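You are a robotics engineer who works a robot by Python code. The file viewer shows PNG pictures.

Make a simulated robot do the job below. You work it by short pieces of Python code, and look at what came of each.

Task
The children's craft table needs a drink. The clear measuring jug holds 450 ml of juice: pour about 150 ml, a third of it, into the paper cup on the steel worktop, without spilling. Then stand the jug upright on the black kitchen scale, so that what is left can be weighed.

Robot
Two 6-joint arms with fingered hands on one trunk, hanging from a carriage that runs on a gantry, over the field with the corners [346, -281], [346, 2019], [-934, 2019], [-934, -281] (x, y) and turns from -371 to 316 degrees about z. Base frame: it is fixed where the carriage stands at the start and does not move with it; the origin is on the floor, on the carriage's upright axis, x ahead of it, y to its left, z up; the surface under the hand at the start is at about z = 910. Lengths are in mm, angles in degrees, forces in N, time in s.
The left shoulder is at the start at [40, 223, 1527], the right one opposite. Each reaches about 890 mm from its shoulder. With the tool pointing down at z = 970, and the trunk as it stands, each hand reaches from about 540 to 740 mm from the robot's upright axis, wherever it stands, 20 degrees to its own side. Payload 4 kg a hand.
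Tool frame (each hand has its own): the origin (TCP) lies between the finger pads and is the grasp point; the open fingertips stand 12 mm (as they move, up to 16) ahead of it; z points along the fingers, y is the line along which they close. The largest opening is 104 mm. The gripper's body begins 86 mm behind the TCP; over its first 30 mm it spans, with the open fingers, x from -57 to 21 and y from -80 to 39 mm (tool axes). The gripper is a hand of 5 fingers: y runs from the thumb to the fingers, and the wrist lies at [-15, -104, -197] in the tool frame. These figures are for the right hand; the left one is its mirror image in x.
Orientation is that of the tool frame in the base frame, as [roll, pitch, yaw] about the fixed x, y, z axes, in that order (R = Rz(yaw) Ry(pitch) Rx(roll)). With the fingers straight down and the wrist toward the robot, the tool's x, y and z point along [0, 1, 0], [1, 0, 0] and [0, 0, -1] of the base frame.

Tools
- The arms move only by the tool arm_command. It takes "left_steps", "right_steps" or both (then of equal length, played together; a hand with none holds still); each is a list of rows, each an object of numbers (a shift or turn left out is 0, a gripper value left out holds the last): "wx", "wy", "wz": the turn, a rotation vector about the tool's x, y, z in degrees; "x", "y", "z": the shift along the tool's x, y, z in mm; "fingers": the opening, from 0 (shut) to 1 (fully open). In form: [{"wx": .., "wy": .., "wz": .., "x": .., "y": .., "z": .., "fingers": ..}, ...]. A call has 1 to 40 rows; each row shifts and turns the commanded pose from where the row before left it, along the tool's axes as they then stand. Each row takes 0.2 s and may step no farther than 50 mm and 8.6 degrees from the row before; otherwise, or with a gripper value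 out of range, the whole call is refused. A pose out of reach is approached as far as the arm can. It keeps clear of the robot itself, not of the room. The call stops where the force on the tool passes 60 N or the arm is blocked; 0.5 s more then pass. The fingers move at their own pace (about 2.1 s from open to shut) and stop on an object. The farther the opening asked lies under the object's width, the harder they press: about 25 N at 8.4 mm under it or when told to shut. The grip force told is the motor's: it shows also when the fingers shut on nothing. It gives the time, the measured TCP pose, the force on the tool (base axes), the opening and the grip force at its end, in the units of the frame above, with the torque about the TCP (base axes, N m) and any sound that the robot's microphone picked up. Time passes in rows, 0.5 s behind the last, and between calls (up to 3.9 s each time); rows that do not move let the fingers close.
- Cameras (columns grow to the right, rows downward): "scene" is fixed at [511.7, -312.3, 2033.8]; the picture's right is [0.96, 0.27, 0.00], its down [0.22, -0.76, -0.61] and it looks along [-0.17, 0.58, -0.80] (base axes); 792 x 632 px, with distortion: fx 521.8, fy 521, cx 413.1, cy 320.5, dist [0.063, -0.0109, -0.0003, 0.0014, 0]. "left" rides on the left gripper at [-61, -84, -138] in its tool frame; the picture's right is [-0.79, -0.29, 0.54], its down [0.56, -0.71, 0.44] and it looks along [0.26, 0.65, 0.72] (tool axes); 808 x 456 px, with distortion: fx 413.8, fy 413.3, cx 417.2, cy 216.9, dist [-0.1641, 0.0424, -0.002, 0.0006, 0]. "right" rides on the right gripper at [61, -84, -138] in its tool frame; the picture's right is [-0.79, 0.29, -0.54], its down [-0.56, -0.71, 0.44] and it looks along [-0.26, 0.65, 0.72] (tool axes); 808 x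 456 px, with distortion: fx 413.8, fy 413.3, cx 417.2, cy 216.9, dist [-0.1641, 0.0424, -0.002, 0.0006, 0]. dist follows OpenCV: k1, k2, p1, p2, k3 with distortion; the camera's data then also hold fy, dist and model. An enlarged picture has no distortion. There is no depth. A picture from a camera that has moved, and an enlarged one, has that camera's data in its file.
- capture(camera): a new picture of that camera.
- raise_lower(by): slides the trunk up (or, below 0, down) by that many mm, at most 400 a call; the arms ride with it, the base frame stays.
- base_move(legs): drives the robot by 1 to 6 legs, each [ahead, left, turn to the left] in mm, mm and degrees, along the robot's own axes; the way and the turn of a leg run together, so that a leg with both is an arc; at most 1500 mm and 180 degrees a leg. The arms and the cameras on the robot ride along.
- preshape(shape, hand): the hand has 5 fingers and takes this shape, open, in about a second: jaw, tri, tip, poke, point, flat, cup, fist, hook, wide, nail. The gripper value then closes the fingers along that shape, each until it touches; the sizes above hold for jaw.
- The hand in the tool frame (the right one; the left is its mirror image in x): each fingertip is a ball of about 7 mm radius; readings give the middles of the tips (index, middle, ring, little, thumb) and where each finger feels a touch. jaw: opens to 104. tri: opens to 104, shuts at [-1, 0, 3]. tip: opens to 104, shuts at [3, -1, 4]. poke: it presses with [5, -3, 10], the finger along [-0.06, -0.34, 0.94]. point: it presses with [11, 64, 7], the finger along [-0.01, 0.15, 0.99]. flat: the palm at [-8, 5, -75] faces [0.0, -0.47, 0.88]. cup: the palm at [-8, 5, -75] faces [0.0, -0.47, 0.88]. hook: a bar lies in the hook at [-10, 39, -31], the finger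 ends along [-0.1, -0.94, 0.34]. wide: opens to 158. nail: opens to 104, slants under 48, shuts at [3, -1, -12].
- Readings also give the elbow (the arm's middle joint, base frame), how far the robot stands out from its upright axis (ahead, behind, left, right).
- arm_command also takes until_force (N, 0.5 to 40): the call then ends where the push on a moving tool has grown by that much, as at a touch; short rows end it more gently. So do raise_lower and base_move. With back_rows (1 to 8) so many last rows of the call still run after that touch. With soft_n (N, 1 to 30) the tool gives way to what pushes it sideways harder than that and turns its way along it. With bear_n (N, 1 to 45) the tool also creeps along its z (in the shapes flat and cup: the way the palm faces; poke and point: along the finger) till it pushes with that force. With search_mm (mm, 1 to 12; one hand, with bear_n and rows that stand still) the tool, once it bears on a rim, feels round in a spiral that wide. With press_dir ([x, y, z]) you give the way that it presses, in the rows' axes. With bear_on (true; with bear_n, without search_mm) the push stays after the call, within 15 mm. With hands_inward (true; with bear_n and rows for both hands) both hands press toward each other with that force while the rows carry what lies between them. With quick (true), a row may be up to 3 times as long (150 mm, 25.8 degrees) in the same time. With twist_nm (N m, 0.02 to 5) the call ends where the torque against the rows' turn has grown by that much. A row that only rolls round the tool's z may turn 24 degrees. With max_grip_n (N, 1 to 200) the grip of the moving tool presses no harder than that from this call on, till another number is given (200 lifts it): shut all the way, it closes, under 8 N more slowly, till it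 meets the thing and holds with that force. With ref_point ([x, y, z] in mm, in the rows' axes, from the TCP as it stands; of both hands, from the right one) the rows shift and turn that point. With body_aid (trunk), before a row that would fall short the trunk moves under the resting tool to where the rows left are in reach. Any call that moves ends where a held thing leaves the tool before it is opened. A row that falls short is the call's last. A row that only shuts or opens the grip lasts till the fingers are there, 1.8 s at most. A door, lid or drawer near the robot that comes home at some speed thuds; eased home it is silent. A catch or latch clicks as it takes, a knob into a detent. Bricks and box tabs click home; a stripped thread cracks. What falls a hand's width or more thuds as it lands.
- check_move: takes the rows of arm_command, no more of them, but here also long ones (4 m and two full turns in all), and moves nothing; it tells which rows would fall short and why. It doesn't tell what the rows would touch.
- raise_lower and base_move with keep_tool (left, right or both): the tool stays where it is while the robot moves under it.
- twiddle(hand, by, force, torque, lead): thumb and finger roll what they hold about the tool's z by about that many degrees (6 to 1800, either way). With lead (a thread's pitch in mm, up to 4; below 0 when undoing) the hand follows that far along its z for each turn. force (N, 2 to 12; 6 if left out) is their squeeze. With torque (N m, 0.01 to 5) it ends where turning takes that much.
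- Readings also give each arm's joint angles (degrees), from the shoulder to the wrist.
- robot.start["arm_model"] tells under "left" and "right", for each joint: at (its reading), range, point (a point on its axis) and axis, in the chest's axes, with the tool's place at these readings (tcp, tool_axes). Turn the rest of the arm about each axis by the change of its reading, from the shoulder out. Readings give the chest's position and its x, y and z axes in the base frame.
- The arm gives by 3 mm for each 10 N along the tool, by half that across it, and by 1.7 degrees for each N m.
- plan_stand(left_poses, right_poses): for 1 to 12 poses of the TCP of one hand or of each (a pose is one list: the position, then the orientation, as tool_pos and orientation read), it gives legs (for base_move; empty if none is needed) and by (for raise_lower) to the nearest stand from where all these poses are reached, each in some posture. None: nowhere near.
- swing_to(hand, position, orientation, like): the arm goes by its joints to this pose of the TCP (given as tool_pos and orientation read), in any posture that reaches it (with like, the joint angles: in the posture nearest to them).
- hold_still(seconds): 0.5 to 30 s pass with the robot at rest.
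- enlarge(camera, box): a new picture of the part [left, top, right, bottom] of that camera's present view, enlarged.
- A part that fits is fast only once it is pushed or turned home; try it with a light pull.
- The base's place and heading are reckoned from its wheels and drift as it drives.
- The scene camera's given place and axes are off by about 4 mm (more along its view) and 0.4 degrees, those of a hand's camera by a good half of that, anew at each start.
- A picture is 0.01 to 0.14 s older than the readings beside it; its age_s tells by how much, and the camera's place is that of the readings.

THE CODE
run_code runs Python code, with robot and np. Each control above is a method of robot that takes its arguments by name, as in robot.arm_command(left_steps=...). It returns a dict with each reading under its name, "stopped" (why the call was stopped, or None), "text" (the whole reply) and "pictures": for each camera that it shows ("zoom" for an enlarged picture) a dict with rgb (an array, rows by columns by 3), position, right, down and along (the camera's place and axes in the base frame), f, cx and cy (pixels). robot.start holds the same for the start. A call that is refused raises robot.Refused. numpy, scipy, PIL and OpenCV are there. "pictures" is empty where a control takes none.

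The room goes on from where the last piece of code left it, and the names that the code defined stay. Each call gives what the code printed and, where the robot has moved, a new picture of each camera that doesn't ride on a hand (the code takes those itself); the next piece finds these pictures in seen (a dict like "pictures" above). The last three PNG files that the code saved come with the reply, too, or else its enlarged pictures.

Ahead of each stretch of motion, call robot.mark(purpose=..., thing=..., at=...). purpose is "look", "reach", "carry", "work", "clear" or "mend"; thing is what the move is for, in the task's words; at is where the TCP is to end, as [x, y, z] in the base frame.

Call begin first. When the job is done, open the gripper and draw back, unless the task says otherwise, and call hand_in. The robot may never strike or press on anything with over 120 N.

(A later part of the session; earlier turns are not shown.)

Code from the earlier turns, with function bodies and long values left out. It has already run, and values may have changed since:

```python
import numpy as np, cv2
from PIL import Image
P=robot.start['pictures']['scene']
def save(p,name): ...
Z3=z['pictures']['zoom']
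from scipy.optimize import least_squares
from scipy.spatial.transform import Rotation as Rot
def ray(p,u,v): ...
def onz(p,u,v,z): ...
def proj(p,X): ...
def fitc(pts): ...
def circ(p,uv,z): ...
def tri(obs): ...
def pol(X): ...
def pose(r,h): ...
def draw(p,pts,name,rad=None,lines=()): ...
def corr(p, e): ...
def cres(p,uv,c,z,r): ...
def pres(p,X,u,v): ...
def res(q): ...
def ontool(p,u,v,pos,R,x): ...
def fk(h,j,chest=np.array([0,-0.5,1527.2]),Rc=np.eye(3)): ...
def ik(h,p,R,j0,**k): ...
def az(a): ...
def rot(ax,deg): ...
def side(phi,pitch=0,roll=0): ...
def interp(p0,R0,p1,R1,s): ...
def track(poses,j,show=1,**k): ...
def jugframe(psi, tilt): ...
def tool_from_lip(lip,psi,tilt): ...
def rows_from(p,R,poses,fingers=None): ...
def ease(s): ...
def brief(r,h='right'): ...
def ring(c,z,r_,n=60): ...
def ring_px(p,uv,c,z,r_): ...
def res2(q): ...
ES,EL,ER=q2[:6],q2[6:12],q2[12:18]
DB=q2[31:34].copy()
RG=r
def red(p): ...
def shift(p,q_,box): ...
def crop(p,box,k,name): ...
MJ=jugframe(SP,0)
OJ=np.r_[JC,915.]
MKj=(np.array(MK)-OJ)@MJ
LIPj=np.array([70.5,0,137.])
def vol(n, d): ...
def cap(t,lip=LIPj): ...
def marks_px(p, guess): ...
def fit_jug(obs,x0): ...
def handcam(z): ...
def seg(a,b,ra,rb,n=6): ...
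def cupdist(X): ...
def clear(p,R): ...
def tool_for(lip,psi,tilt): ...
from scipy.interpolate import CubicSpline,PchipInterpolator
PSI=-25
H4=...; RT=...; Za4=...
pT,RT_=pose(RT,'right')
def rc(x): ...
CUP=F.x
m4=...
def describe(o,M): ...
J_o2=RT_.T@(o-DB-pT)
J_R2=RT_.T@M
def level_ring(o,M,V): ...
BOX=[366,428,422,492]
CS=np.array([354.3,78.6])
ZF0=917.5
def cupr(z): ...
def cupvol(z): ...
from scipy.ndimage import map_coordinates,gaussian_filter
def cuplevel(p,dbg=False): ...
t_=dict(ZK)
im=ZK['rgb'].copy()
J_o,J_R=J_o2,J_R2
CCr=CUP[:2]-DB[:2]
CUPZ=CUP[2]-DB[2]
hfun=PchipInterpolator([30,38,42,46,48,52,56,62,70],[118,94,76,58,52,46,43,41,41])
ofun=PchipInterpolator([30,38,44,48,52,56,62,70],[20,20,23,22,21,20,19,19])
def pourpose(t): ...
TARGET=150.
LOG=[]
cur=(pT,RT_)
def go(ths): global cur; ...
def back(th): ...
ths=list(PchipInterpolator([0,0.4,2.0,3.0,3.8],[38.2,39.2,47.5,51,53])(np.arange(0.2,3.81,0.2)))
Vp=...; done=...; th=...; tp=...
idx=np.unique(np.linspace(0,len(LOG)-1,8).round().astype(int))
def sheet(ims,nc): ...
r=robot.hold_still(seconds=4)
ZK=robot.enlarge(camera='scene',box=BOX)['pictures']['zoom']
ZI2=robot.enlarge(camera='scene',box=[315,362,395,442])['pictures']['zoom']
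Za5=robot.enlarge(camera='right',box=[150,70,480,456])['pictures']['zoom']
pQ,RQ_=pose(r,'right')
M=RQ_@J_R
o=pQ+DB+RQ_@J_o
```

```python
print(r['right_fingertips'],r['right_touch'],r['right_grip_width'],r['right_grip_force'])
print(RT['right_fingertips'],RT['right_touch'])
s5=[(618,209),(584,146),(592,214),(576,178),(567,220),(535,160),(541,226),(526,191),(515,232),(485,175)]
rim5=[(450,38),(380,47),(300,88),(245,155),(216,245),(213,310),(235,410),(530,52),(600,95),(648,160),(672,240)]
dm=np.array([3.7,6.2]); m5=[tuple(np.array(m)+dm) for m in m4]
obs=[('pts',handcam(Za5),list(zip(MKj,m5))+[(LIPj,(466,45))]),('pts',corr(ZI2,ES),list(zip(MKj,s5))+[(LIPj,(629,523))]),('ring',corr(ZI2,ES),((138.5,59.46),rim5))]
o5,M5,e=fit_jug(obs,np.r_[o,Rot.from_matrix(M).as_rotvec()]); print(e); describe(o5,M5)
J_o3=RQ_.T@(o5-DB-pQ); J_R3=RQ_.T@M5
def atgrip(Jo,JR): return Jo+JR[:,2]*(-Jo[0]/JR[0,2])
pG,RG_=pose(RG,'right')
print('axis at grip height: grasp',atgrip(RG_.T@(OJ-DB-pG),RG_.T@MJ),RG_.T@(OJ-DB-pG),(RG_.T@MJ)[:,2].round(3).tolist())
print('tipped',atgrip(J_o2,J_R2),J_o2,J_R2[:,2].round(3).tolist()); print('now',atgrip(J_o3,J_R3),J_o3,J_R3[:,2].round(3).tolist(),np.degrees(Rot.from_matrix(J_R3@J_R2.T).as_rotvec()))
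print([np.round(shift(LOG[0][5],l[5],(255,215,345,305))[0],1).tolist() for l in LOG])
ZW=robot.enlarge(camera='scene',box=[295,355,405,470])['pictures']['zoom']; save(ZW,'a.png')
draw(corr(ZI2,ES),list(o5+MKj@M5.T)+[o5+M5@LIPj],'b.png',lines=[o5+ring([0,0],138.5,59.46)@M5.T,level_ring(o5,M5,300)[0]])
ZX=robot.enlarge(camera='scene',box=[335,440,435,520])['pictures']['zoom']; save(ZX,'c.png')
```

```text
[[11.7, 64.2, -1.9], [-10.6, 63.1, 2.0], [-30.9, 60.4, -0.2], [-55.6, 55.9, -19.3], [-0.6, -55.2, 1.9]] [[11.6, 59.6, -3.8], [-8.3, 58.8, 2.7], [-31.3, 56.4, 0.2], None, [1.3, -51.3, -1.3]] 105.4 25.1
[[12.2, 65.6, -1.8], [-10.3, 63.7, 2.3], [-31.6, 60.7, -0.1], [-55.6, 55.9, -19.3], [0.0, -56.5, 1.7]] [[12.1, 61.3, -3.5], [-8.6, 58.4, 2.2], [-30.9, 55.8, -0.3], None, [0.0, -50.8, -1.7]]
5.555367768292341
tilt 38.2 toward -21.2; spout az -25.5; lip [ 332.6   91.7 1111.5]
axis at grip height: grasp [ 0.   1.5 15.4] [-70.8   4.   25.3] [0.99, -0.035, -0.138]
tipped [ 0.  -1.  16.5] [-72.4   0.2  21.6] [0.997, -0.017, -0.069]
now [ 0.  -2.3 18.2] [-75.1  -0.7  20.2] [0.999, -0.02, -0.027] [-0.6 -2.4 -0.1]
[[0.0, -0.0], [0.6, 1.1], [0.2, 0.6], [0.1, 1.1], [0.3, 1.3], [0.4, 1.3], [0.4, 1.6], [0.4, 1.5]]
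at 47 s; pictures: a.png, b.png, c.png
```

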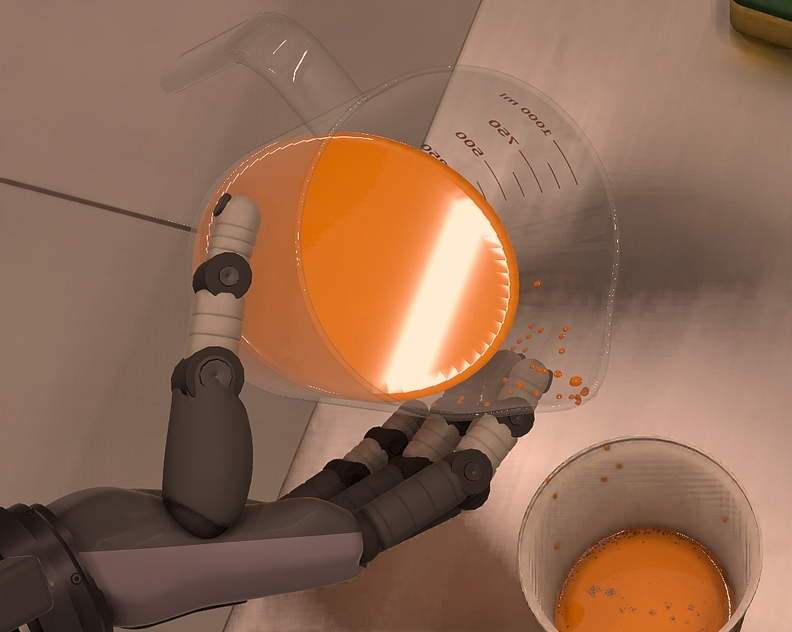

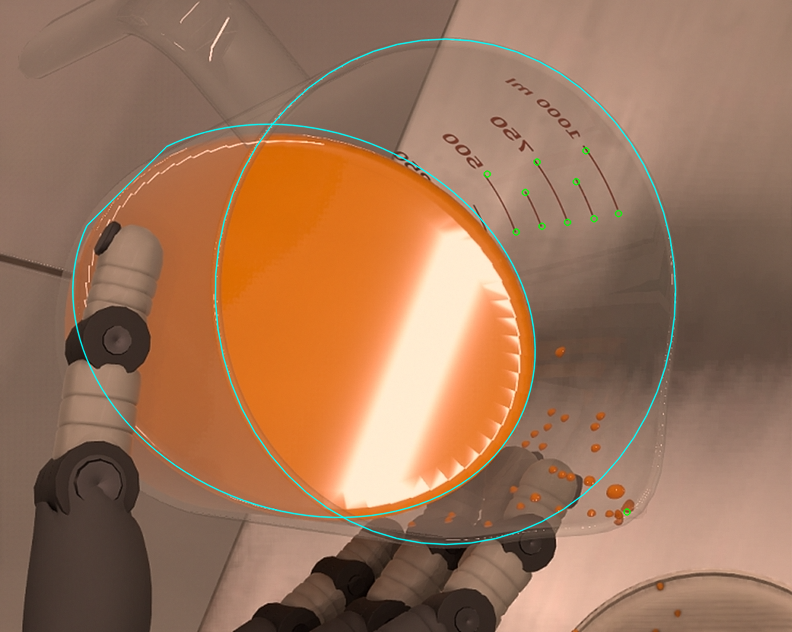

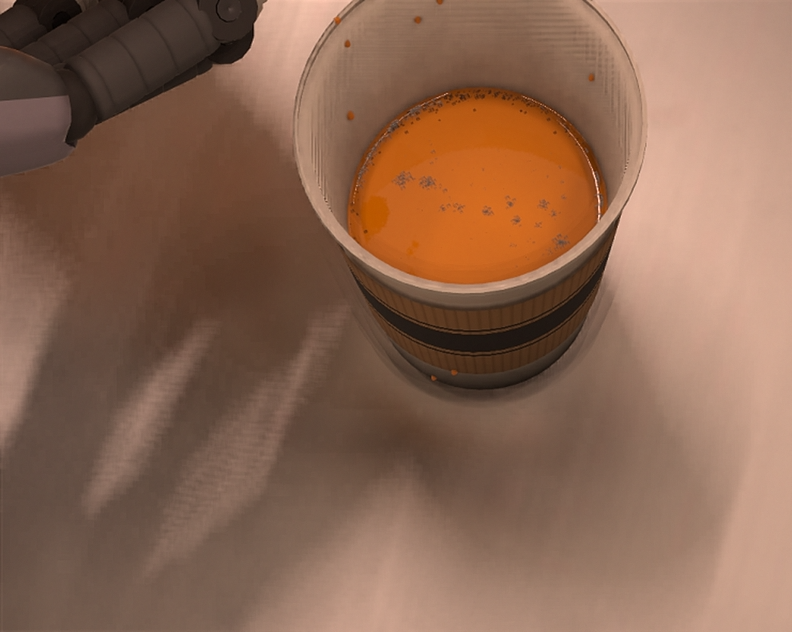

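```python
J_o,J_R=J_o3,J_R3
print([np.round(clear(*pourpose(t))[0],1) for t in (39,42,44,46,48,50,52,56,60,62)])
assert min(clear(*pourpose(t))[0] for t in (39,42,44,46,48,50,52,56,60,62))>7.5
robot.mark(purpose='work',thing='top up the paper cup to 150 ml',at=pourpose(61)[0].round().tolist())
cur=(pQ,RQ_); LOG2=[]
ths=list(PchipInterpolator([0,0.4,1.6,2.6,3.6],[38.2,39.5,51,58,61])(np.arange(0.2,3.61,0.2)))
r=go(ths); th=ths[-1]; V0=137.5; Vp,tp=V0,r['clock']-0.9
for k in range(8):
    zp=robot.enlarge(camera='scene',box=BOX)['pictures']['zoom']
    V,zl=cuplevel(zp); t=r['clock']; T=t-tp; Q=max((V-Vp)/T,0); Vp,tp=V,t
    LOG2.append(zp); print('t %.1f th %.1f V %.0f Q %.1f'%(t,th,V,Q),r['stopped'])
    if r['stopped'] or V<120 or V>=142.5 or k==7:
        n=int(np.clip(round((150-V-4)/8/0.2),0,2)) if V>120 else 0
        r=go([th]*n+back(th)); break
    t2=min(th+(0.7 if V<140 else 0.3),63); r=go([t2]); th=t2
brief(r); RQ=r; print(r['right_fingertips'])
ZK=robot.enlarge(camera='scene',box=BOX)['pictures']['zoom']; print(cuplevel(ZK,True))
draw(corr(ZK,ES),[],'c.png',lines=[ring(CS,964.5,cupr(964.5))])
Image.fromarray(sheet([cv2.resize(z['rgb'][:,120:680],None,fx=.55,fy=.55,interpolation=cv2.INTER_AREA) for z in LOG2],4)).save('a.png')
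Za6=robot.enlarge(camera='right',box=[150,70,480,456])['pictures']['zoom']; print(shift(Za5,Za6,(350,150,465,265))); save(Za6,'b.png')
```

```text
[np.float64(15.2), np.float64(9.6), np.float64(9.1), np.float64(10.8), np.float64(8.7), np.float64(7.4), np.float64(7.1), np.float64(7.9), np.float64(9.6), np.float64(11.0)]
Traceback (most recent call last):
  File "code32", line 4, in <module>
    assert min(clear(*pourpose(t))[0] for t in (39,42,44,46,48,50,52,56,60,62))>7.5
           ^^^^^^^^^^^^^^^^^^^^^^^^^^^^^^^^^^^^^^^^^^^^^^^^^^^^^^^^^^^^^^^^^^^^^^^^
AssertionError
at 47 s; pictures: none, as the robot has not moved
```

```python
hfun=PchipInterpolator([30,38,42,46,48,52,56,62,70],[118,91,77,62,57,51,47,42,41]); ofun=PchipInterpolator([30,38,44,48,52,56,62,70],[21,22,25,24.5,23,21,19,19])
cl=[round(float(clear(*pourpose(t))[0]),1) for t in (39,42,44,46,48,50,52,56,60,62)]; print(cl)
assert min(cl)>9
robot.mark(purpose='work',thing='top up the paper cup to 150 ml',at=pourpose(61)[0].round().tolist())
cur=(pQ,RQ_); LOG2=[]
ths=list(PchipInterpolator([0,0.4,1.6,2.6,3.6],[38.2,39.5,51,58,61])(np.arange(0.2,3.61,0.2)))
r=go(ths); th=ths[-1]; V0=137.5; Vp,tp=V0,r['clock']-0.9
for k in range(8):
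    zp=robot.enlarge(camera='scene',box=BOX)['pictures']['zoom']
    V,zl=cuplevel(zp); t=r['clock']; T=t-tp; Q=max((V-Vp)/T,0); Vp,tp=V,t
    LOG2.append(zp); print('t %.1f th %.1f V %.0f Q %.1f'%(t,th,V,Q),r['stopped'])
    if r['stopped'] or V<120 or V>=142.5 or k==7:
        n=int(np.clip(round((150-V-4)/8/0.2),0,2)) if V>120 else 0
        r=go([th]*n+back(th)); break
    t2=min(th+(0.7 if V<140 else 0.3),63); r=go([t2]); th=t2
brief(r); RQ=r; print(r['right_fingertips'])
ZK=robot.enlarge(camera='scene',box=BOX)['pictures']['zoom']; print(cuplevel(ZK,True))
draw(corr(ZK,ES),[],'c.png',lines=[ring(CS,964.5,cupr(964.5))])
Image.fromarray(sheet([cv2.resize(z['rgb'][:,120:680],None,fx=.55,fy=.55,interpolation=cv2.INTER_AREA) for z in LOG2],4)).save('a.png')
Za6=robot.enlarge(camera='right',box=[150,70,480,456])['pictures']['zoom']; print(shift(Za5,Za6,(350,150,465,265))); save(Za6,'b.png')
```

```text
[14.3, 11.7, 11.5, 12.6, 14.2, 12.9, 12.1, 11.3, 10.9, 11.6]
t 51.5 th 61.0 V 142 Q 5.5 None
t 52.7 th 61.3 V 148 Q 4.8 None
t 55.3 stopped None 
 pos [249.6, 112.5, 1102.6] ori [-69.4, -50.5, -22.5] F [-0.1, -1.6, -4.7] M [-0.14, -0.08, -0.01] w 105.3 gf 25.1 
 j [-35.5, 4.5, 0.0, 120.2, 84.7, -52.1, 39.5] base [-28.8, 168.3, 0.1] chest [-29.0, 169.4, 1526.7]
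[[12.4, 64.8, -1.8], [-10.6, 63.1, 2.0], [-30.9, 60.4, -0.2], [-55.6, 55.9, -19.3], [-0.6, -55.2, 1.9]]
[965.  965.5 963.5 964.  965.  965.5 964.  965.5 965.5 965.5 965.5 965. ]
(np.float64(152.92134359758552), np.float64(965.25))
((0.16612134251125354, 1.5838525229273017), 0.9900342671076456)
at 55 s; pictures: scene, c.png, a.png, b.png
```

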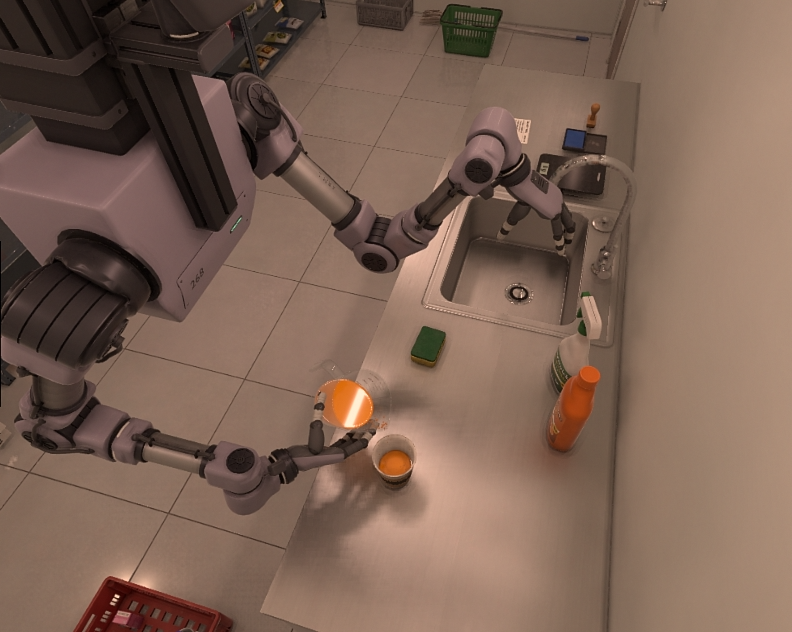

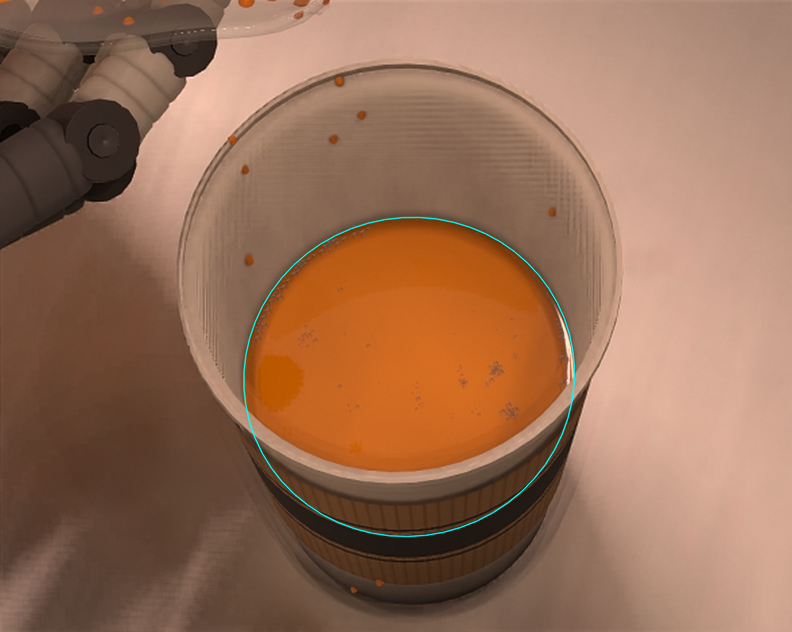

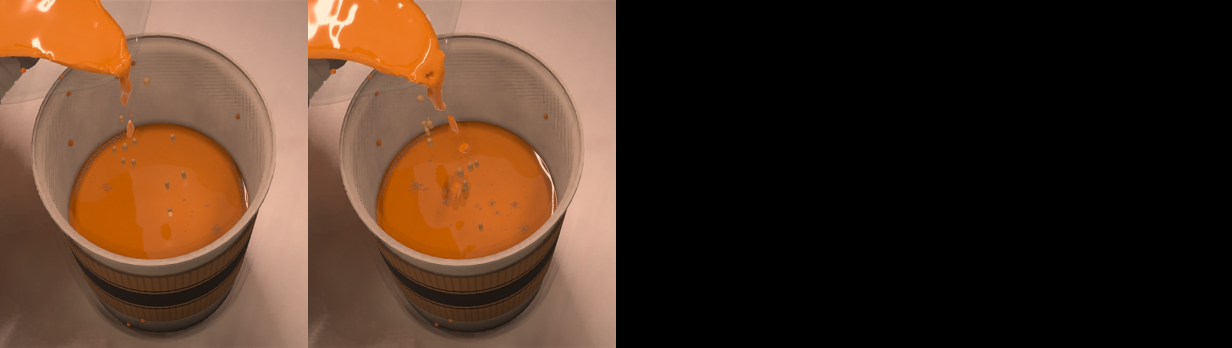

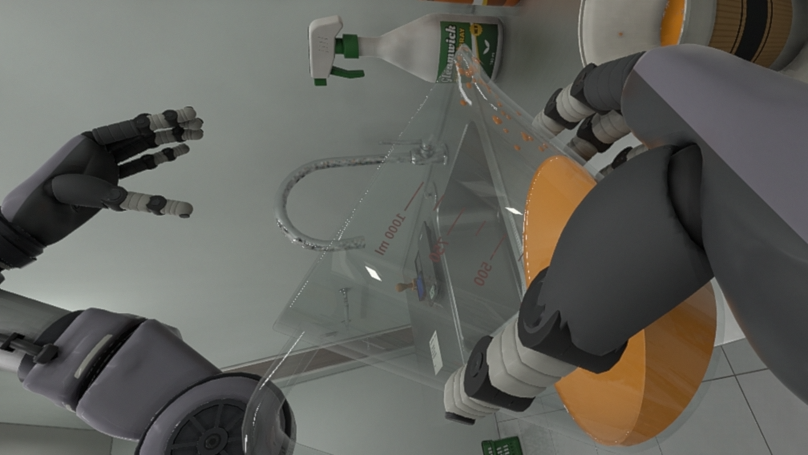

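```python
ZS=robot.enlarge(camera='scene',box=[525,140,620,210])['pictures']['zoom']; save(ZS,'a.png')
ZT_=robot.enlarge(camera='right',box=[185,170,365,345])['pictures']['zoom']; crop(ZT_,(150,0,660,455),2,'b.png')
s=corr(P,ES); h=handcam(H4)
print('tap top',tri([(s,595,159),(h,173,232)]),'tap end',tri([(s,549,202),(h,250,274)]),'tap base',tri([(s,603,268),(h,318,190)]))
s3=corr(Z3,ES)
for z in (925,932,940): print(z,[onz(s3,u,v,z)[:2] for u,v in [(243,277),(207,440),(568,497),(590,310),(260,358),(252,408)]])
print('pad',onz(s3,360,255,930),onz(s3,578,288,920))
```

```text
tap top (array([ 636.6,  811.9, 1257.1]), [13.5, 13.5]) tap end (array([ 550.6,  839. , 1099.8]), [0.7, 0.7]) tap base (array([743.5, 815.5, 920. ]), [3.3, 3.3])
925 [array([ 494.8, 1302.6]), array([ 496.5, 1130.2]), array([ 714.7, 1136.5]), array([ 715.2, 1328.8]), array([ 517. , 1220.6]), array([ 519., 1169.])]
932 [array([ 494.9, 1292.3]), array([ 496.6, 1121. ]), array([ 713.4, 1127.3]), array([ 713.9, 1318.4]), array([ 516.9, 1210.8]), array([ 518.9, 1159.6])]
940 [array([ 495. , 1280.6]), array([ 496.7, 1110.6]), array([ 711.9, 1116.8]), array([ 712.4, 1306.5]), array([ 516.9, 1199.7]), array([ 518.8, 1148.9])]
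pad [ 565.3 1340.1  930. ] [ 707.  1358.1  920. ]
at 55 s; pictures: a.png, b.png
```

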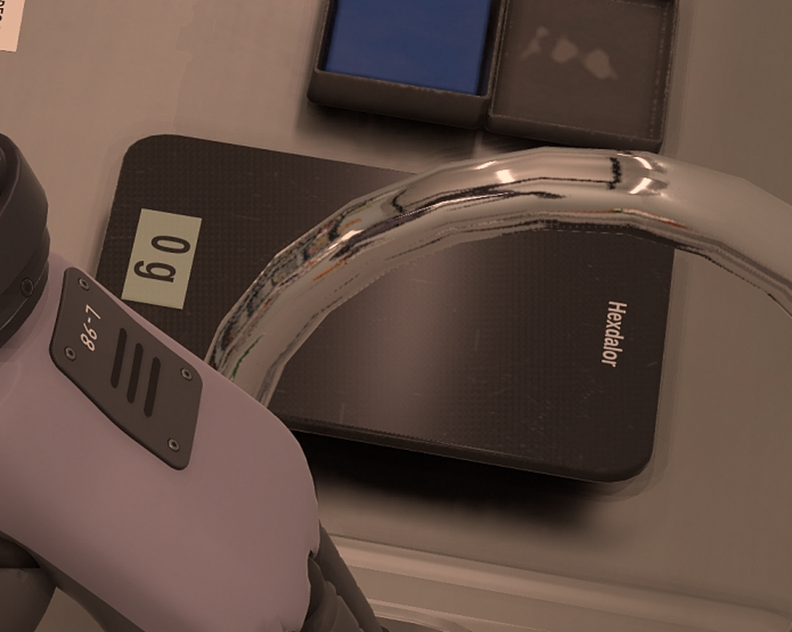

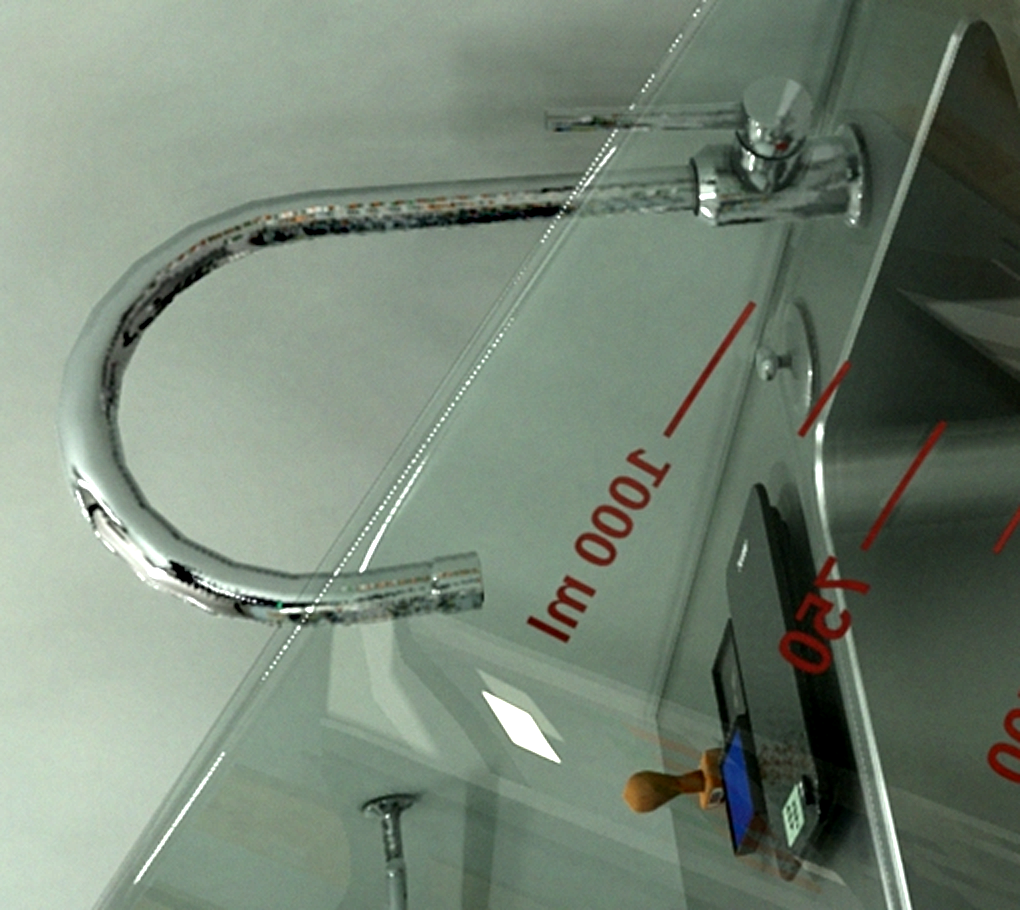

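```python
h=handcam(ZT_); d=ray(h,180,210); print('tap top',h['position']+d*(830-h['position'][1])/d[1])
X,e=tri([(corr(ZS,ES),160,258),(h,150+397.5,406)]); print('display',X,e)
print(tri([(s3,526,42),(h,150+322,396)]))
ZSC=X[2]
cs=np.array([onz(s3,u,v,ZSC) for u,v in [(243,277),(207,440),(568,497),(590,310)]]); print(cs,cs.mean(0))
def jugpose(floor,psi,tilt=0):
    M=jugframe(psi,tilt); R=M@J_R.T; return np.array(floor)-R@J_o,R
pQ,RQ_=pose(RQ,'right')
up=jugpose([258,150,1062],PSI); print(up[0])
ps=[interp(pQ,RQ_,*up,ease(s)) for s in np.linspace(0,1,11)[1:]]; print([np.round(clear(*q_)).tolist() for q_ in ps])
print(robot.check_move(right_steps=rows_from(pQ,RQ_,ps))['text'].split('\n')[0])
jj=track(ps,RQ['right_joint angles'],show=9,chest=np.array(RQ['chest position']))
for bx,by in ((60,1330),(90,1300)):
    print(bx,by); dlt=np.array([bx+29,by-169,0]); a=(up[0]+dlt,up[1]); b=jugpose([622,1205,ZSC+45],-62); c=jugpose([622,1205,ZSC+3],-62)
    track([interp(*a,*b,s) for s in (0,.25,.5,.75,1)]+[c,(c[0]-110*az(50)+[0,0,15],c[1])],jj[-1],chest=np.array([bx,by,1527.]))
```

```text
tap top [ 652.9  830.  1264.7]
display [ 522.2 1223.5  921. ] [4.4, 4.4]
(array([ 649. , 1562.1,  963.7]), [4.3, 4.3])
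[[ 494.7 1308.4  921. ]
 [ 496.4 1135.4  921. ]
 [ 715.4 1141.7  921. ]
 [ 715.9 1334.7  921. ]] [ 605.6 1230.1  921. ]
[ 259.5  131.8 1137.6]
[[15.0, 53.0], [18.0, 53.0], [19.0, 53.0], [24.0, 52.0], [24.0, 48.0], [28.0, 43.0], [35.0, 40.0], [42.0, 40.0], [47.0, 41.0], [50.0, 41.0]]
every row is in reach
0 [ 249.9  113.  1103.6] j [-35.5   4.3 120.3  84.7 -52.   38.5] e0.0 wr [ 136.   -79.4 1109.7] blk [ 140.9  -70.3 1166.8] el [-163.4  -79.4 1229.6]
9 [ 259.5  131.8 1137.6] j [-34.9   1.7 124.1  89.6 -49.7   0.6] e0.0 wr [ 146.8  -61.3 1130. ] blk [ 147.6  -59.5 1187.9] el [-160.7  -63.7 1227.1]
60 1330
0 [ 348.5 1292.8 1137.6] j [-34.8   1.6 124.   89.5 -49.8   0.5] e0.0 wr [ 235.8 1099.7 1130. ] blk [ 236.7 1101.5 1187.9] el [ -71.7 1097.5 1227.4]
1 [ 414.4 1267.  1113.6] j [-27.8   2.8 116.   91.8 -40.1  -0.6] e0.0 wr [ 272.2 1094.5 1106. ] blk [ 274.1 1095.3 1163.9] el [ -33.5 1090.  1208.8]
2 [ 480.4 1241.1 1089.6] j [-20.2   3.2 106.6  95.3 -31.3  -3.8] e0.0 wr [ 312.2 1093.8 1082. ] blk [ 315.9 1091.6 1139.8] el [   9.9 1088.1 1194.1]
3 [ 546.3 1215.3 1065.6] j [-11.6   3.6  95.1 104.3 -23.  -12.4] e0.0 wr [ 356.7 1096.9 1058. ] blk [ 363.3 1086.2 1114.6] el [  60.4 1085.5 1184.5]
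4 [ 612.2 1189.5 1041.6] j [ -1.1   5.4  77.6 132.5 -18.7 -39. ] e0.0 wr [ 406.  1103.2 1034. ] blk [ 416.1 1068.1 1079.1] el [ 123.7 1074.4 1183.9]
5 [ 612.2 1189.5  999.6] j [  4.2   6.   59.7 149.6 -29.1 -57.2] e0.0 wr [ 406.  1103.2  992. ] blk [ 418.6 1056.  1023.4] el [ 155.5 1071.2 1187.9]
6 [ 541.5 1105.3 1014.6] j [ -8.8  17.2  73.9 156.5 -28.7 -52.1] e0.0 wr [ 335.3 1018.9 1007. ] blk [ 347.3  974.7 1042.6] el [  79.9 1005.1 1197.5]
90 1300
0 [ 378.5 1262.8 1137.6] j [-34.8   1.6 124.   89.5 -49.8   0.5] e0.0 wr [ 265.8 1069.7 1130. ] blk [ 266.7 1071.5 1187.9] el [ -41.7 1067.5 1227.4]
1 [ 436.9 1244.5 1113.6] j [-29.    1.2 116.6  90.8 -40.9  -1.4] e0.0 wr [ 294.7 1072.  1106. ] blk [ 297.  1072.2 1163.9] el [ -10.2 1069.9 1211.3]
2 [ 495.4 1226.1 1089.6] j [-22.5   0.4 108.2  93.6 -32.1  -5. ] e0.0 wr [ 327.2 1078.8 1082. ] blk [ 331.6 1075.5 1139.7] el [  26.2 1074.8 1197.5]
3 [ 553.8 1207.8 1065.6] j [-15.2   0.1  98.1 101.8 -23.4 -13.6] e0.0 wr [ 364.2 1089.4 1058. ] blk [ 371.2 1077.7 1114.3] el [  69.  1076.7 1187. ]
4 [ 612.2 1189.5 1041.6] j [ -6.2   1.8  83.  130.1 -17.8 -40.1] e0.0 wr [ 406.  1103.2 1034. ] blk [ 416.3 1067.2 1078.3] el [ 123.3 1066.4 1181.8]
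5 [ 612.2 1189.5  999.6] j [ -1.2   3.   65.9 149.2 -27.5 -59.5] e0.0 wr [ 406.  1103.2  992. ] blk [ 418.8 1054.8 1021.4] el [ 153.4 1059.  1182.8]
6 [ 541.5 1105.3 1014.6] j [-13.8  14.5  79.  157.3 -27.6 -55.7] e0.0 wr [ 335.3 1018.9 1007. ] blk [ 347.7  972.6 1039.6] el [  80.1  991.  1196.2]
at 55 s; pictures: scene
```

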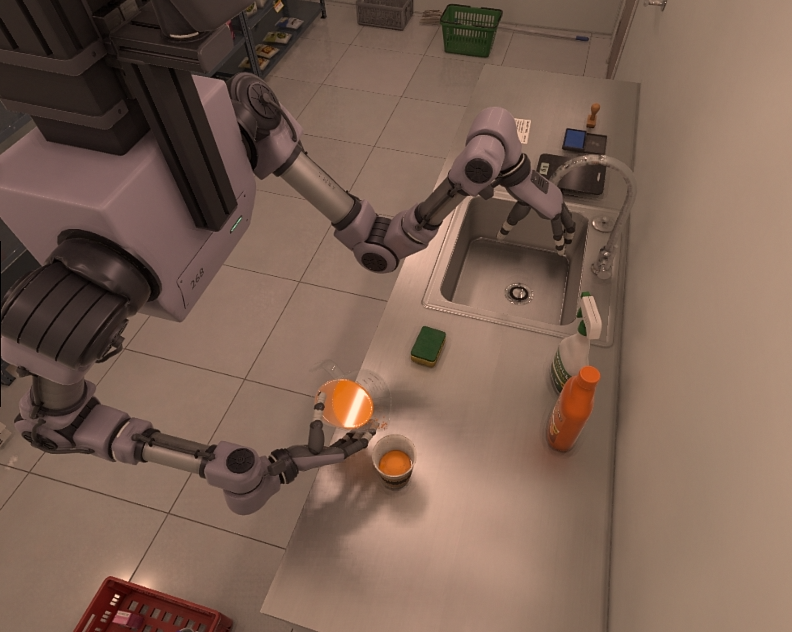

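```python
robot.mark(purpose='carry',thing='clear measuring jug to the black kitchen scale',at=[615,1195,1008])
r=robot.arm_command(right_steps=rows_from(pQ,RQ_,ps)); brief(r)
if r['stopped'] is None:
    r=robot.base_move(legs=[[128,1140,0]]); brief(r); print(r['right_fingertips'],r['right_touch'])
RD=r
H7=robot.capture(camera='right')['pictures']['right']; save(H7,'a.png')
Za7=robot.enlarge(camera='right',box=[150,70,480,456])['pictures']['zoom']; print(shift(Za6,Za7,(350,150,465,265))); save(Za7,'b.png')
ZS2=robot.enlarge(camera='scene',box=[460,110,640,220])['pictures']['zoom']; save(ZS2,'c.png')
```

```text
t 57.8 stopped None 
 pos [260.0, 132.0, 1137.7] ori [-145.8, -87.9, 53.6] F [-0.1, -0.5, -5.4] M [-0.11, -0.01, 0.0] w 111.6 gf 24.8 
 j [-34.8, 1.6, 0.0, 124.0, 89.2, -49.8, 0.7] base [-28.8, 168.3, 0.1] chest [-29.0, 169.5, 1526.7]
t 64.3 stopped None 
 pos [385.8, 1269.6, 1136.8] ori [-145.8, -87.9, 53.5] F [0.2, 0.8, -3.8] M [-0.07, 0.01, -0.01] w 112.4 gf 25.1 
 j [-34.8, 1.6, 0.0, 124.0, 89.2, -49.8, 0.7] base [99.0, 1307.4, 0.0] chest [97.5, 1308.3, 1526.2]
[[11.6, 64.8, -2.5], [-10.6, 63.1, 2.0], [-30.9, 60.4, -0.2], [-55.6, 55.9, -19.3], [-0.6, -57.0, 1.8]] [[11.3, 59.7, -2.7], [-9.7, 57.8, 2.3], [-30.5, 55.8, 1.2], None, [0.8, -50.9, -4.1]]
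((1.642642700323023, 3.481536120735889), 0.9428029923968845)
at 64 s; pictures: scene, a.png, b.png, c.png
```

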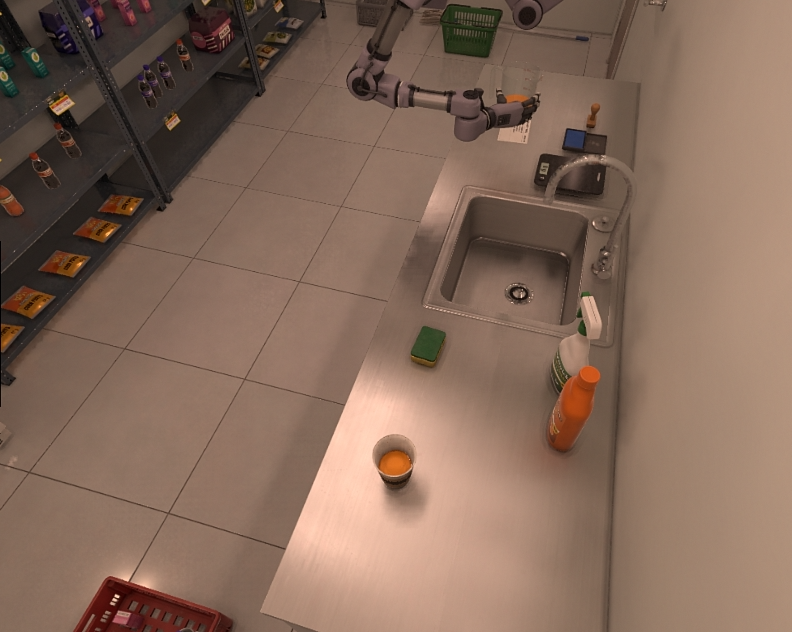

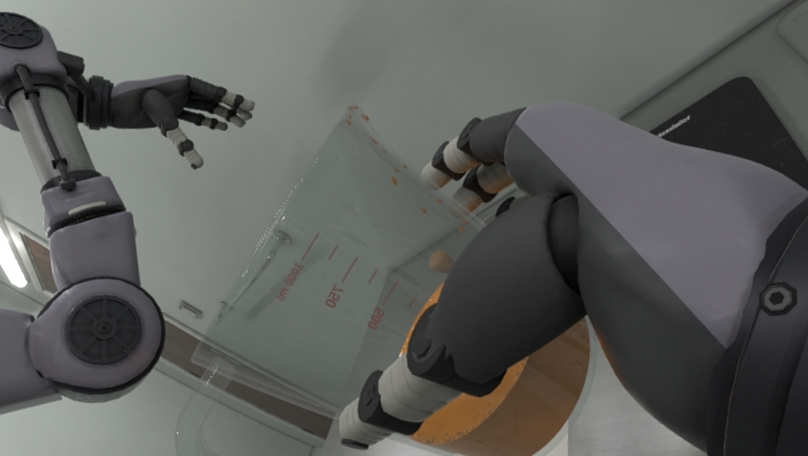

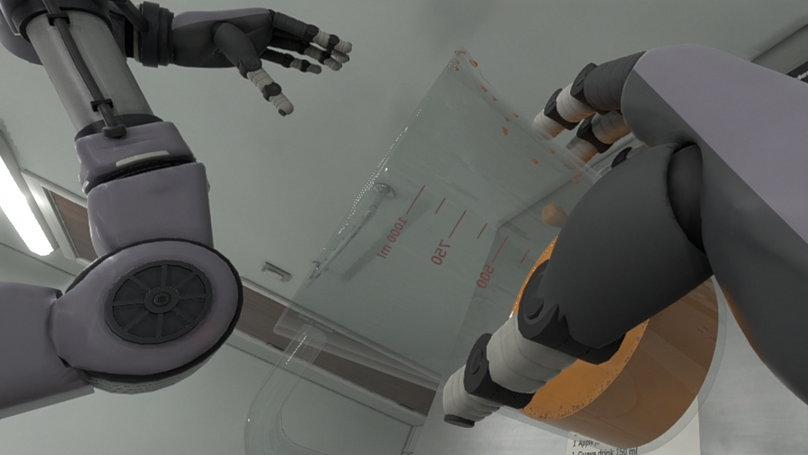

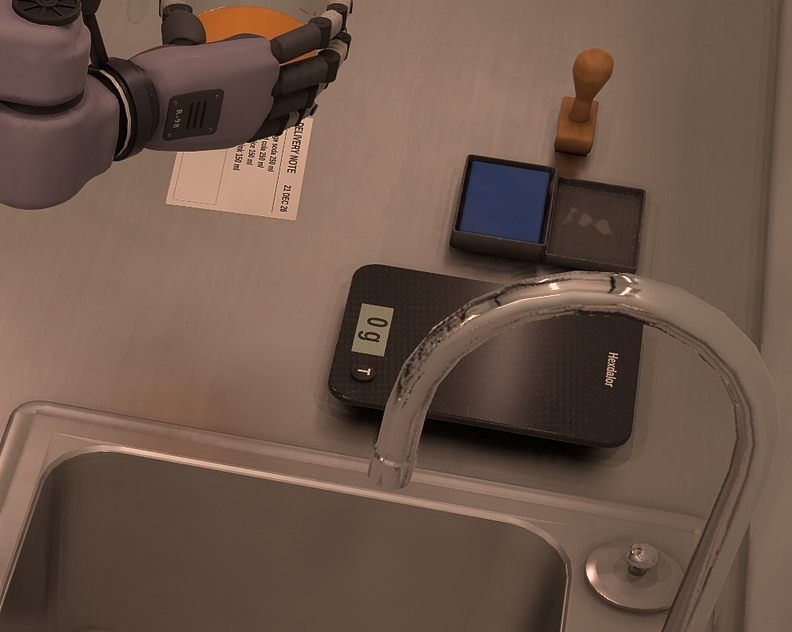

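```python
pD,RD_=pose(RD,'right'); tipsD=pD+np.array(RD['right_fingertips'])@RD_.T
ZU=robot.enlarge(camera='scene',box=[470,55,560,135])['pictures']['zoom']
M=RD_@J_R; o=pD+DB+RD_@J_o
draw(corr(ZU,ES),tipsD+DB,'a.png',7,lines=[o+ring([0,0],138.5,59.46)@M.T]); print(proj(corr(ZU,ES),tipsD+DB))
ZV=robot.enlarge(camera='right',box=[620,50,808,200])['pictures']['zoom']; im=ZV['rgb'].astype(float); Image.fromarray(np.clip((im/255)**0.7*300,0,255).astype(np.uint8)).save('b.png')
im=Za7['rgb'].astype(float); im=cv2.resize(im[20:455,240:760],None,fx=2,fy=2,interpolation=cv2.INTER_CUBIC); Image.fromarray(np.clip((im-50)*2.2,0,255).astype(np.uint8)).save('c.png')
```

```text
[[583.  326.3]
 [568.7 374. ]
 [550.2 424. ]
 [517.5 504.2]
 [272.2 292.2]]
at 64 s; pictures: a.png, b.png, c.png
```

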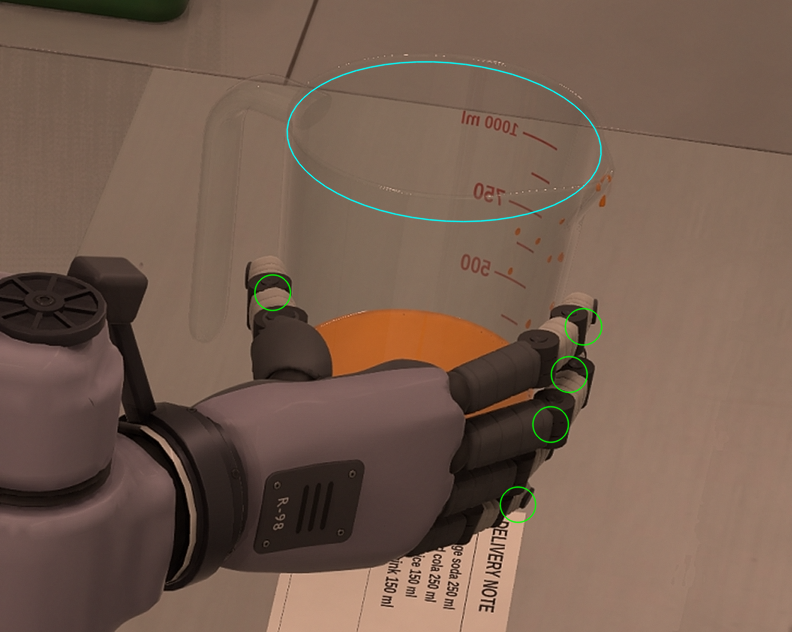

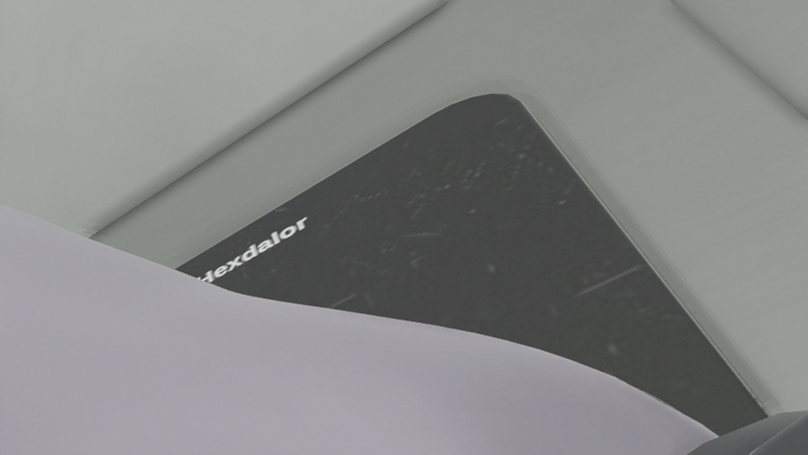

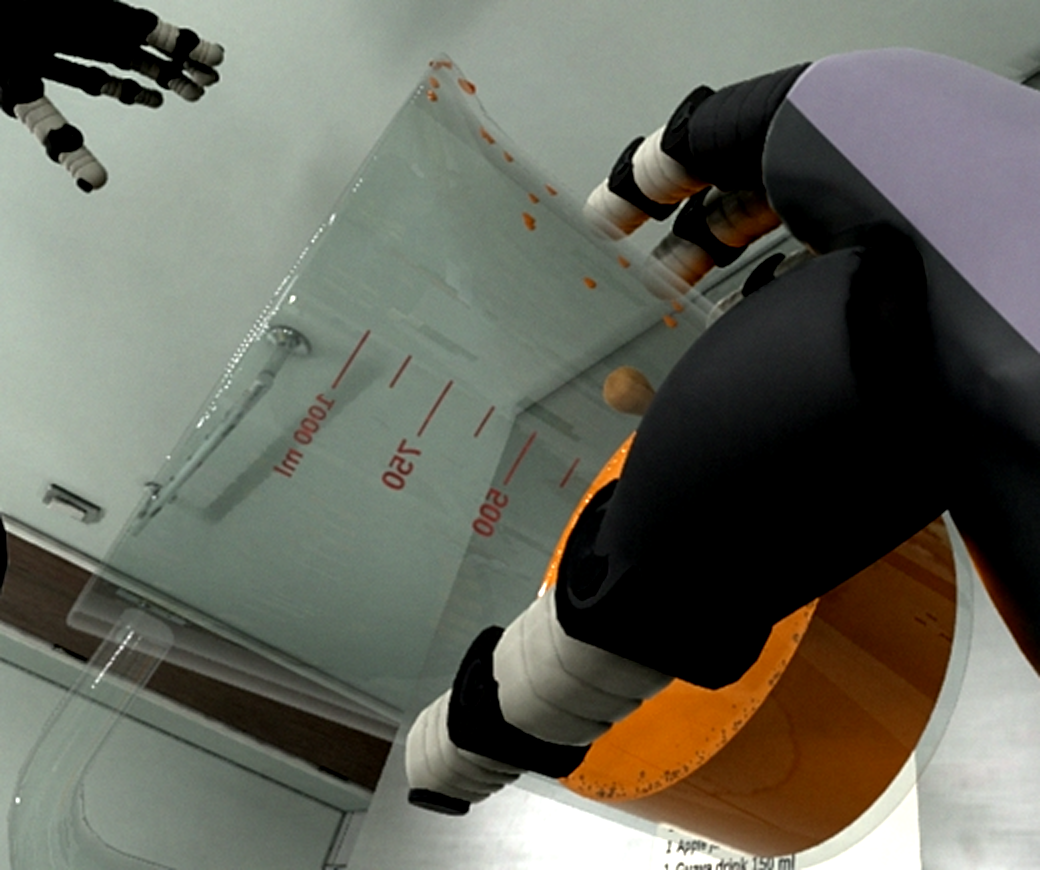

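```python
su=corr(ZU,ES)
def fdb(x):
    db=np.r_[x[0],x[1],DB[2]]
    return np.r_[pres(su,tipsD[0]+db,581,309),pres(su,tipsD[4]+db,265,274)]
x=least_squares(fdb,[0,0]).x; DB1=DB.copy(); DB=np.r_[x,DB1[2]]; print('DB',DB)
hv=handcam(ZV); ss=corr(ZS,ES)
print('logo r',tri([(hv,306,222),(ss,609,366)]),'corner',tri([(hv,505,94),(ss,643,473)]),'stamp',tri([(handcam(Za7),240+627/2,20+390/2),(s3,526,42)]))
c7=lambda u,v:(240+u/2-.25,20+v/2-.25)
m7=[c7(*a) for a in [(370,331),(332,388),(411,355),(390,387),(453,380),(418,436),(494,406),(475,437),(536,432),(503,486)]]
s7=[(558,149),(523,132),(550,183),(531,173),(542,216),(509,201),(534,252),(516,242),(526,287),(495,270)]
base7=[c7(*a) for a in [(973,600),(968,670),(945,740),(910,795),(865,845),(820,864)]]
rim7h=[c7(*a) for a in [(68,620),(110,555),(165,465),(230,365),(300,260),(360,178)]]
rim7s=[(430,55),(370,58),(310,82),(288,115),(310,158),(370,186),(430,195),(490,60),(550,82),(590,112)]
obs=[('pts',handcam(Za7),list(zip(MKj,m7))+[(LIPj,c7(443,55))]),('pts',su,list(zip(MKj,s7))),('ring',su,((138.5,59.46),rim7s)),('ring',handcam(Za7),((138.5,59.46),rim7h)),('ring',handcam(Za7),((-1,51),base7))]
o7,M7,e=fit_jug(obs,np.r_[pD+DB+RD_@J_o,Rot.from_matrix(RD_@J_R).as_rotvec()]); print(e,o7); describe(o7,M7)
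J_o4=RD_.T@(o7-DB-pD); J_R4=RD_.T@M7; print(atgrip(J_o4,J_R4),J_o4,J_R4[:,2].round(3).tolist())
L=level_ring(o7,M7,300)[0]
draw(su,list(o7+MKj@M7.T),'a.png',lines=[o7+ring([0,0],138.5,59.46)@M7.T,L])
draw(handcam(Za7),list(o7+MKj@M7.T),'b.png',lines=[o7+ring([0,0],138.5,59.46)@M7.T,o7+ring([0,0],-1,51)@M7.T,L])
```

```text
DB [-3.1 10.1 -2.2]
logo r (array([ 696.7, 1208.7,  920.2]), [0.0, 0.0]) corner (array([ 712.8, 1146.8,  916.8]), [3.2, 3.2]) stamp (array([ 645. , 1557.9,  966.5]), [1.7, 1.7])
1.9947566466142115 [ 385.1 1293.7 1057.7]
tilt 2.6 toward 102.1; spout az -22.5; lip [ 448.9 1272.6 1196.4]
[ 0.   1.  17.4] [-76.4   3.4  16.4] [0.999, -0.032, 0.013]
at 64 s; pictures: a.png, b.png
```

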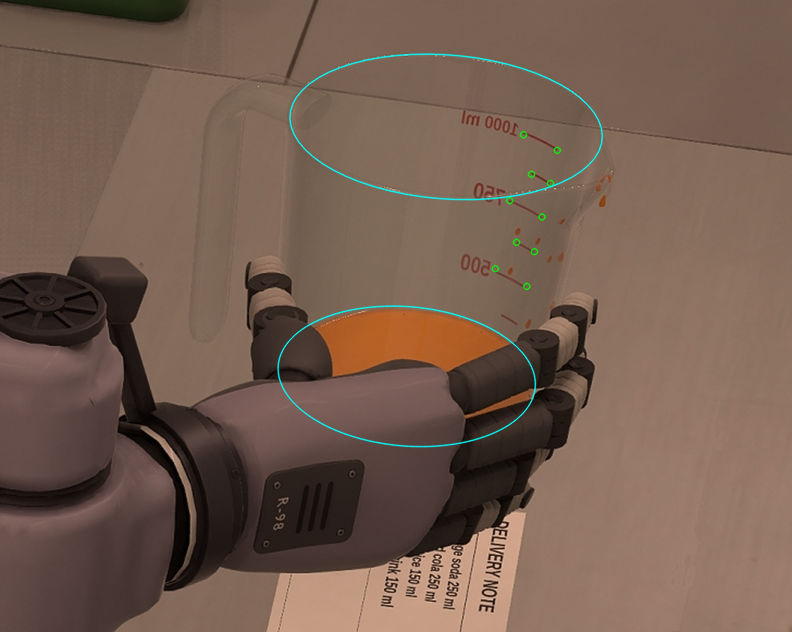

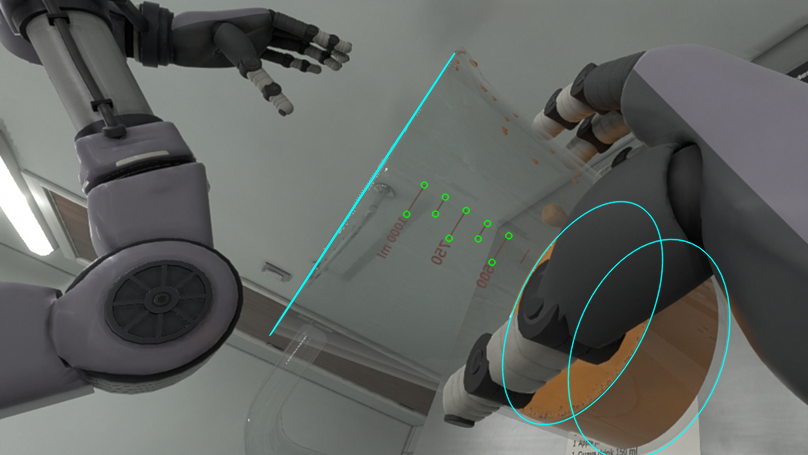

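```python
ZW=robot.enlarge(camera='scene',box=[435,75,520,150])['pictures']['zoom']; sw=corr(ZW,ES)
_,_,pts,ax=fk('right',RD['right_joint angles'],chest=np.array(RD['chest position'])); W=pts[5]+DB; print(W,ax[5].round(2).tolist(),ax[6].round(2).tolist(),pD+RD_@[-15,-104,-197]+DB)
draw(sw,[W],'a.png',lines=[ring(W[:2],W[2]-h_,45) for h_ in (0,45)])
# heights near the scale: paper (flat on the worktop) and ink pad, seen by both cameras
ZY=robot.enlarge(camera='right',box=[440,380,640,456])['pictures']['zoom']; save(ZY,'b.png')
ZZ=robot.enlarge(camera='scene',box=[490,110,540,150])['pictures']['zoom']; save(ZZ,'c.png')
```

```text
[ 270.5 1087.6 1127.1] [-0.01, -0.04, -1.0] [0.63, 0.77, -0.04] [ 270.6 1086.7 1127.8]
at 64 s; pictures: a.png, b.png, c.png
```

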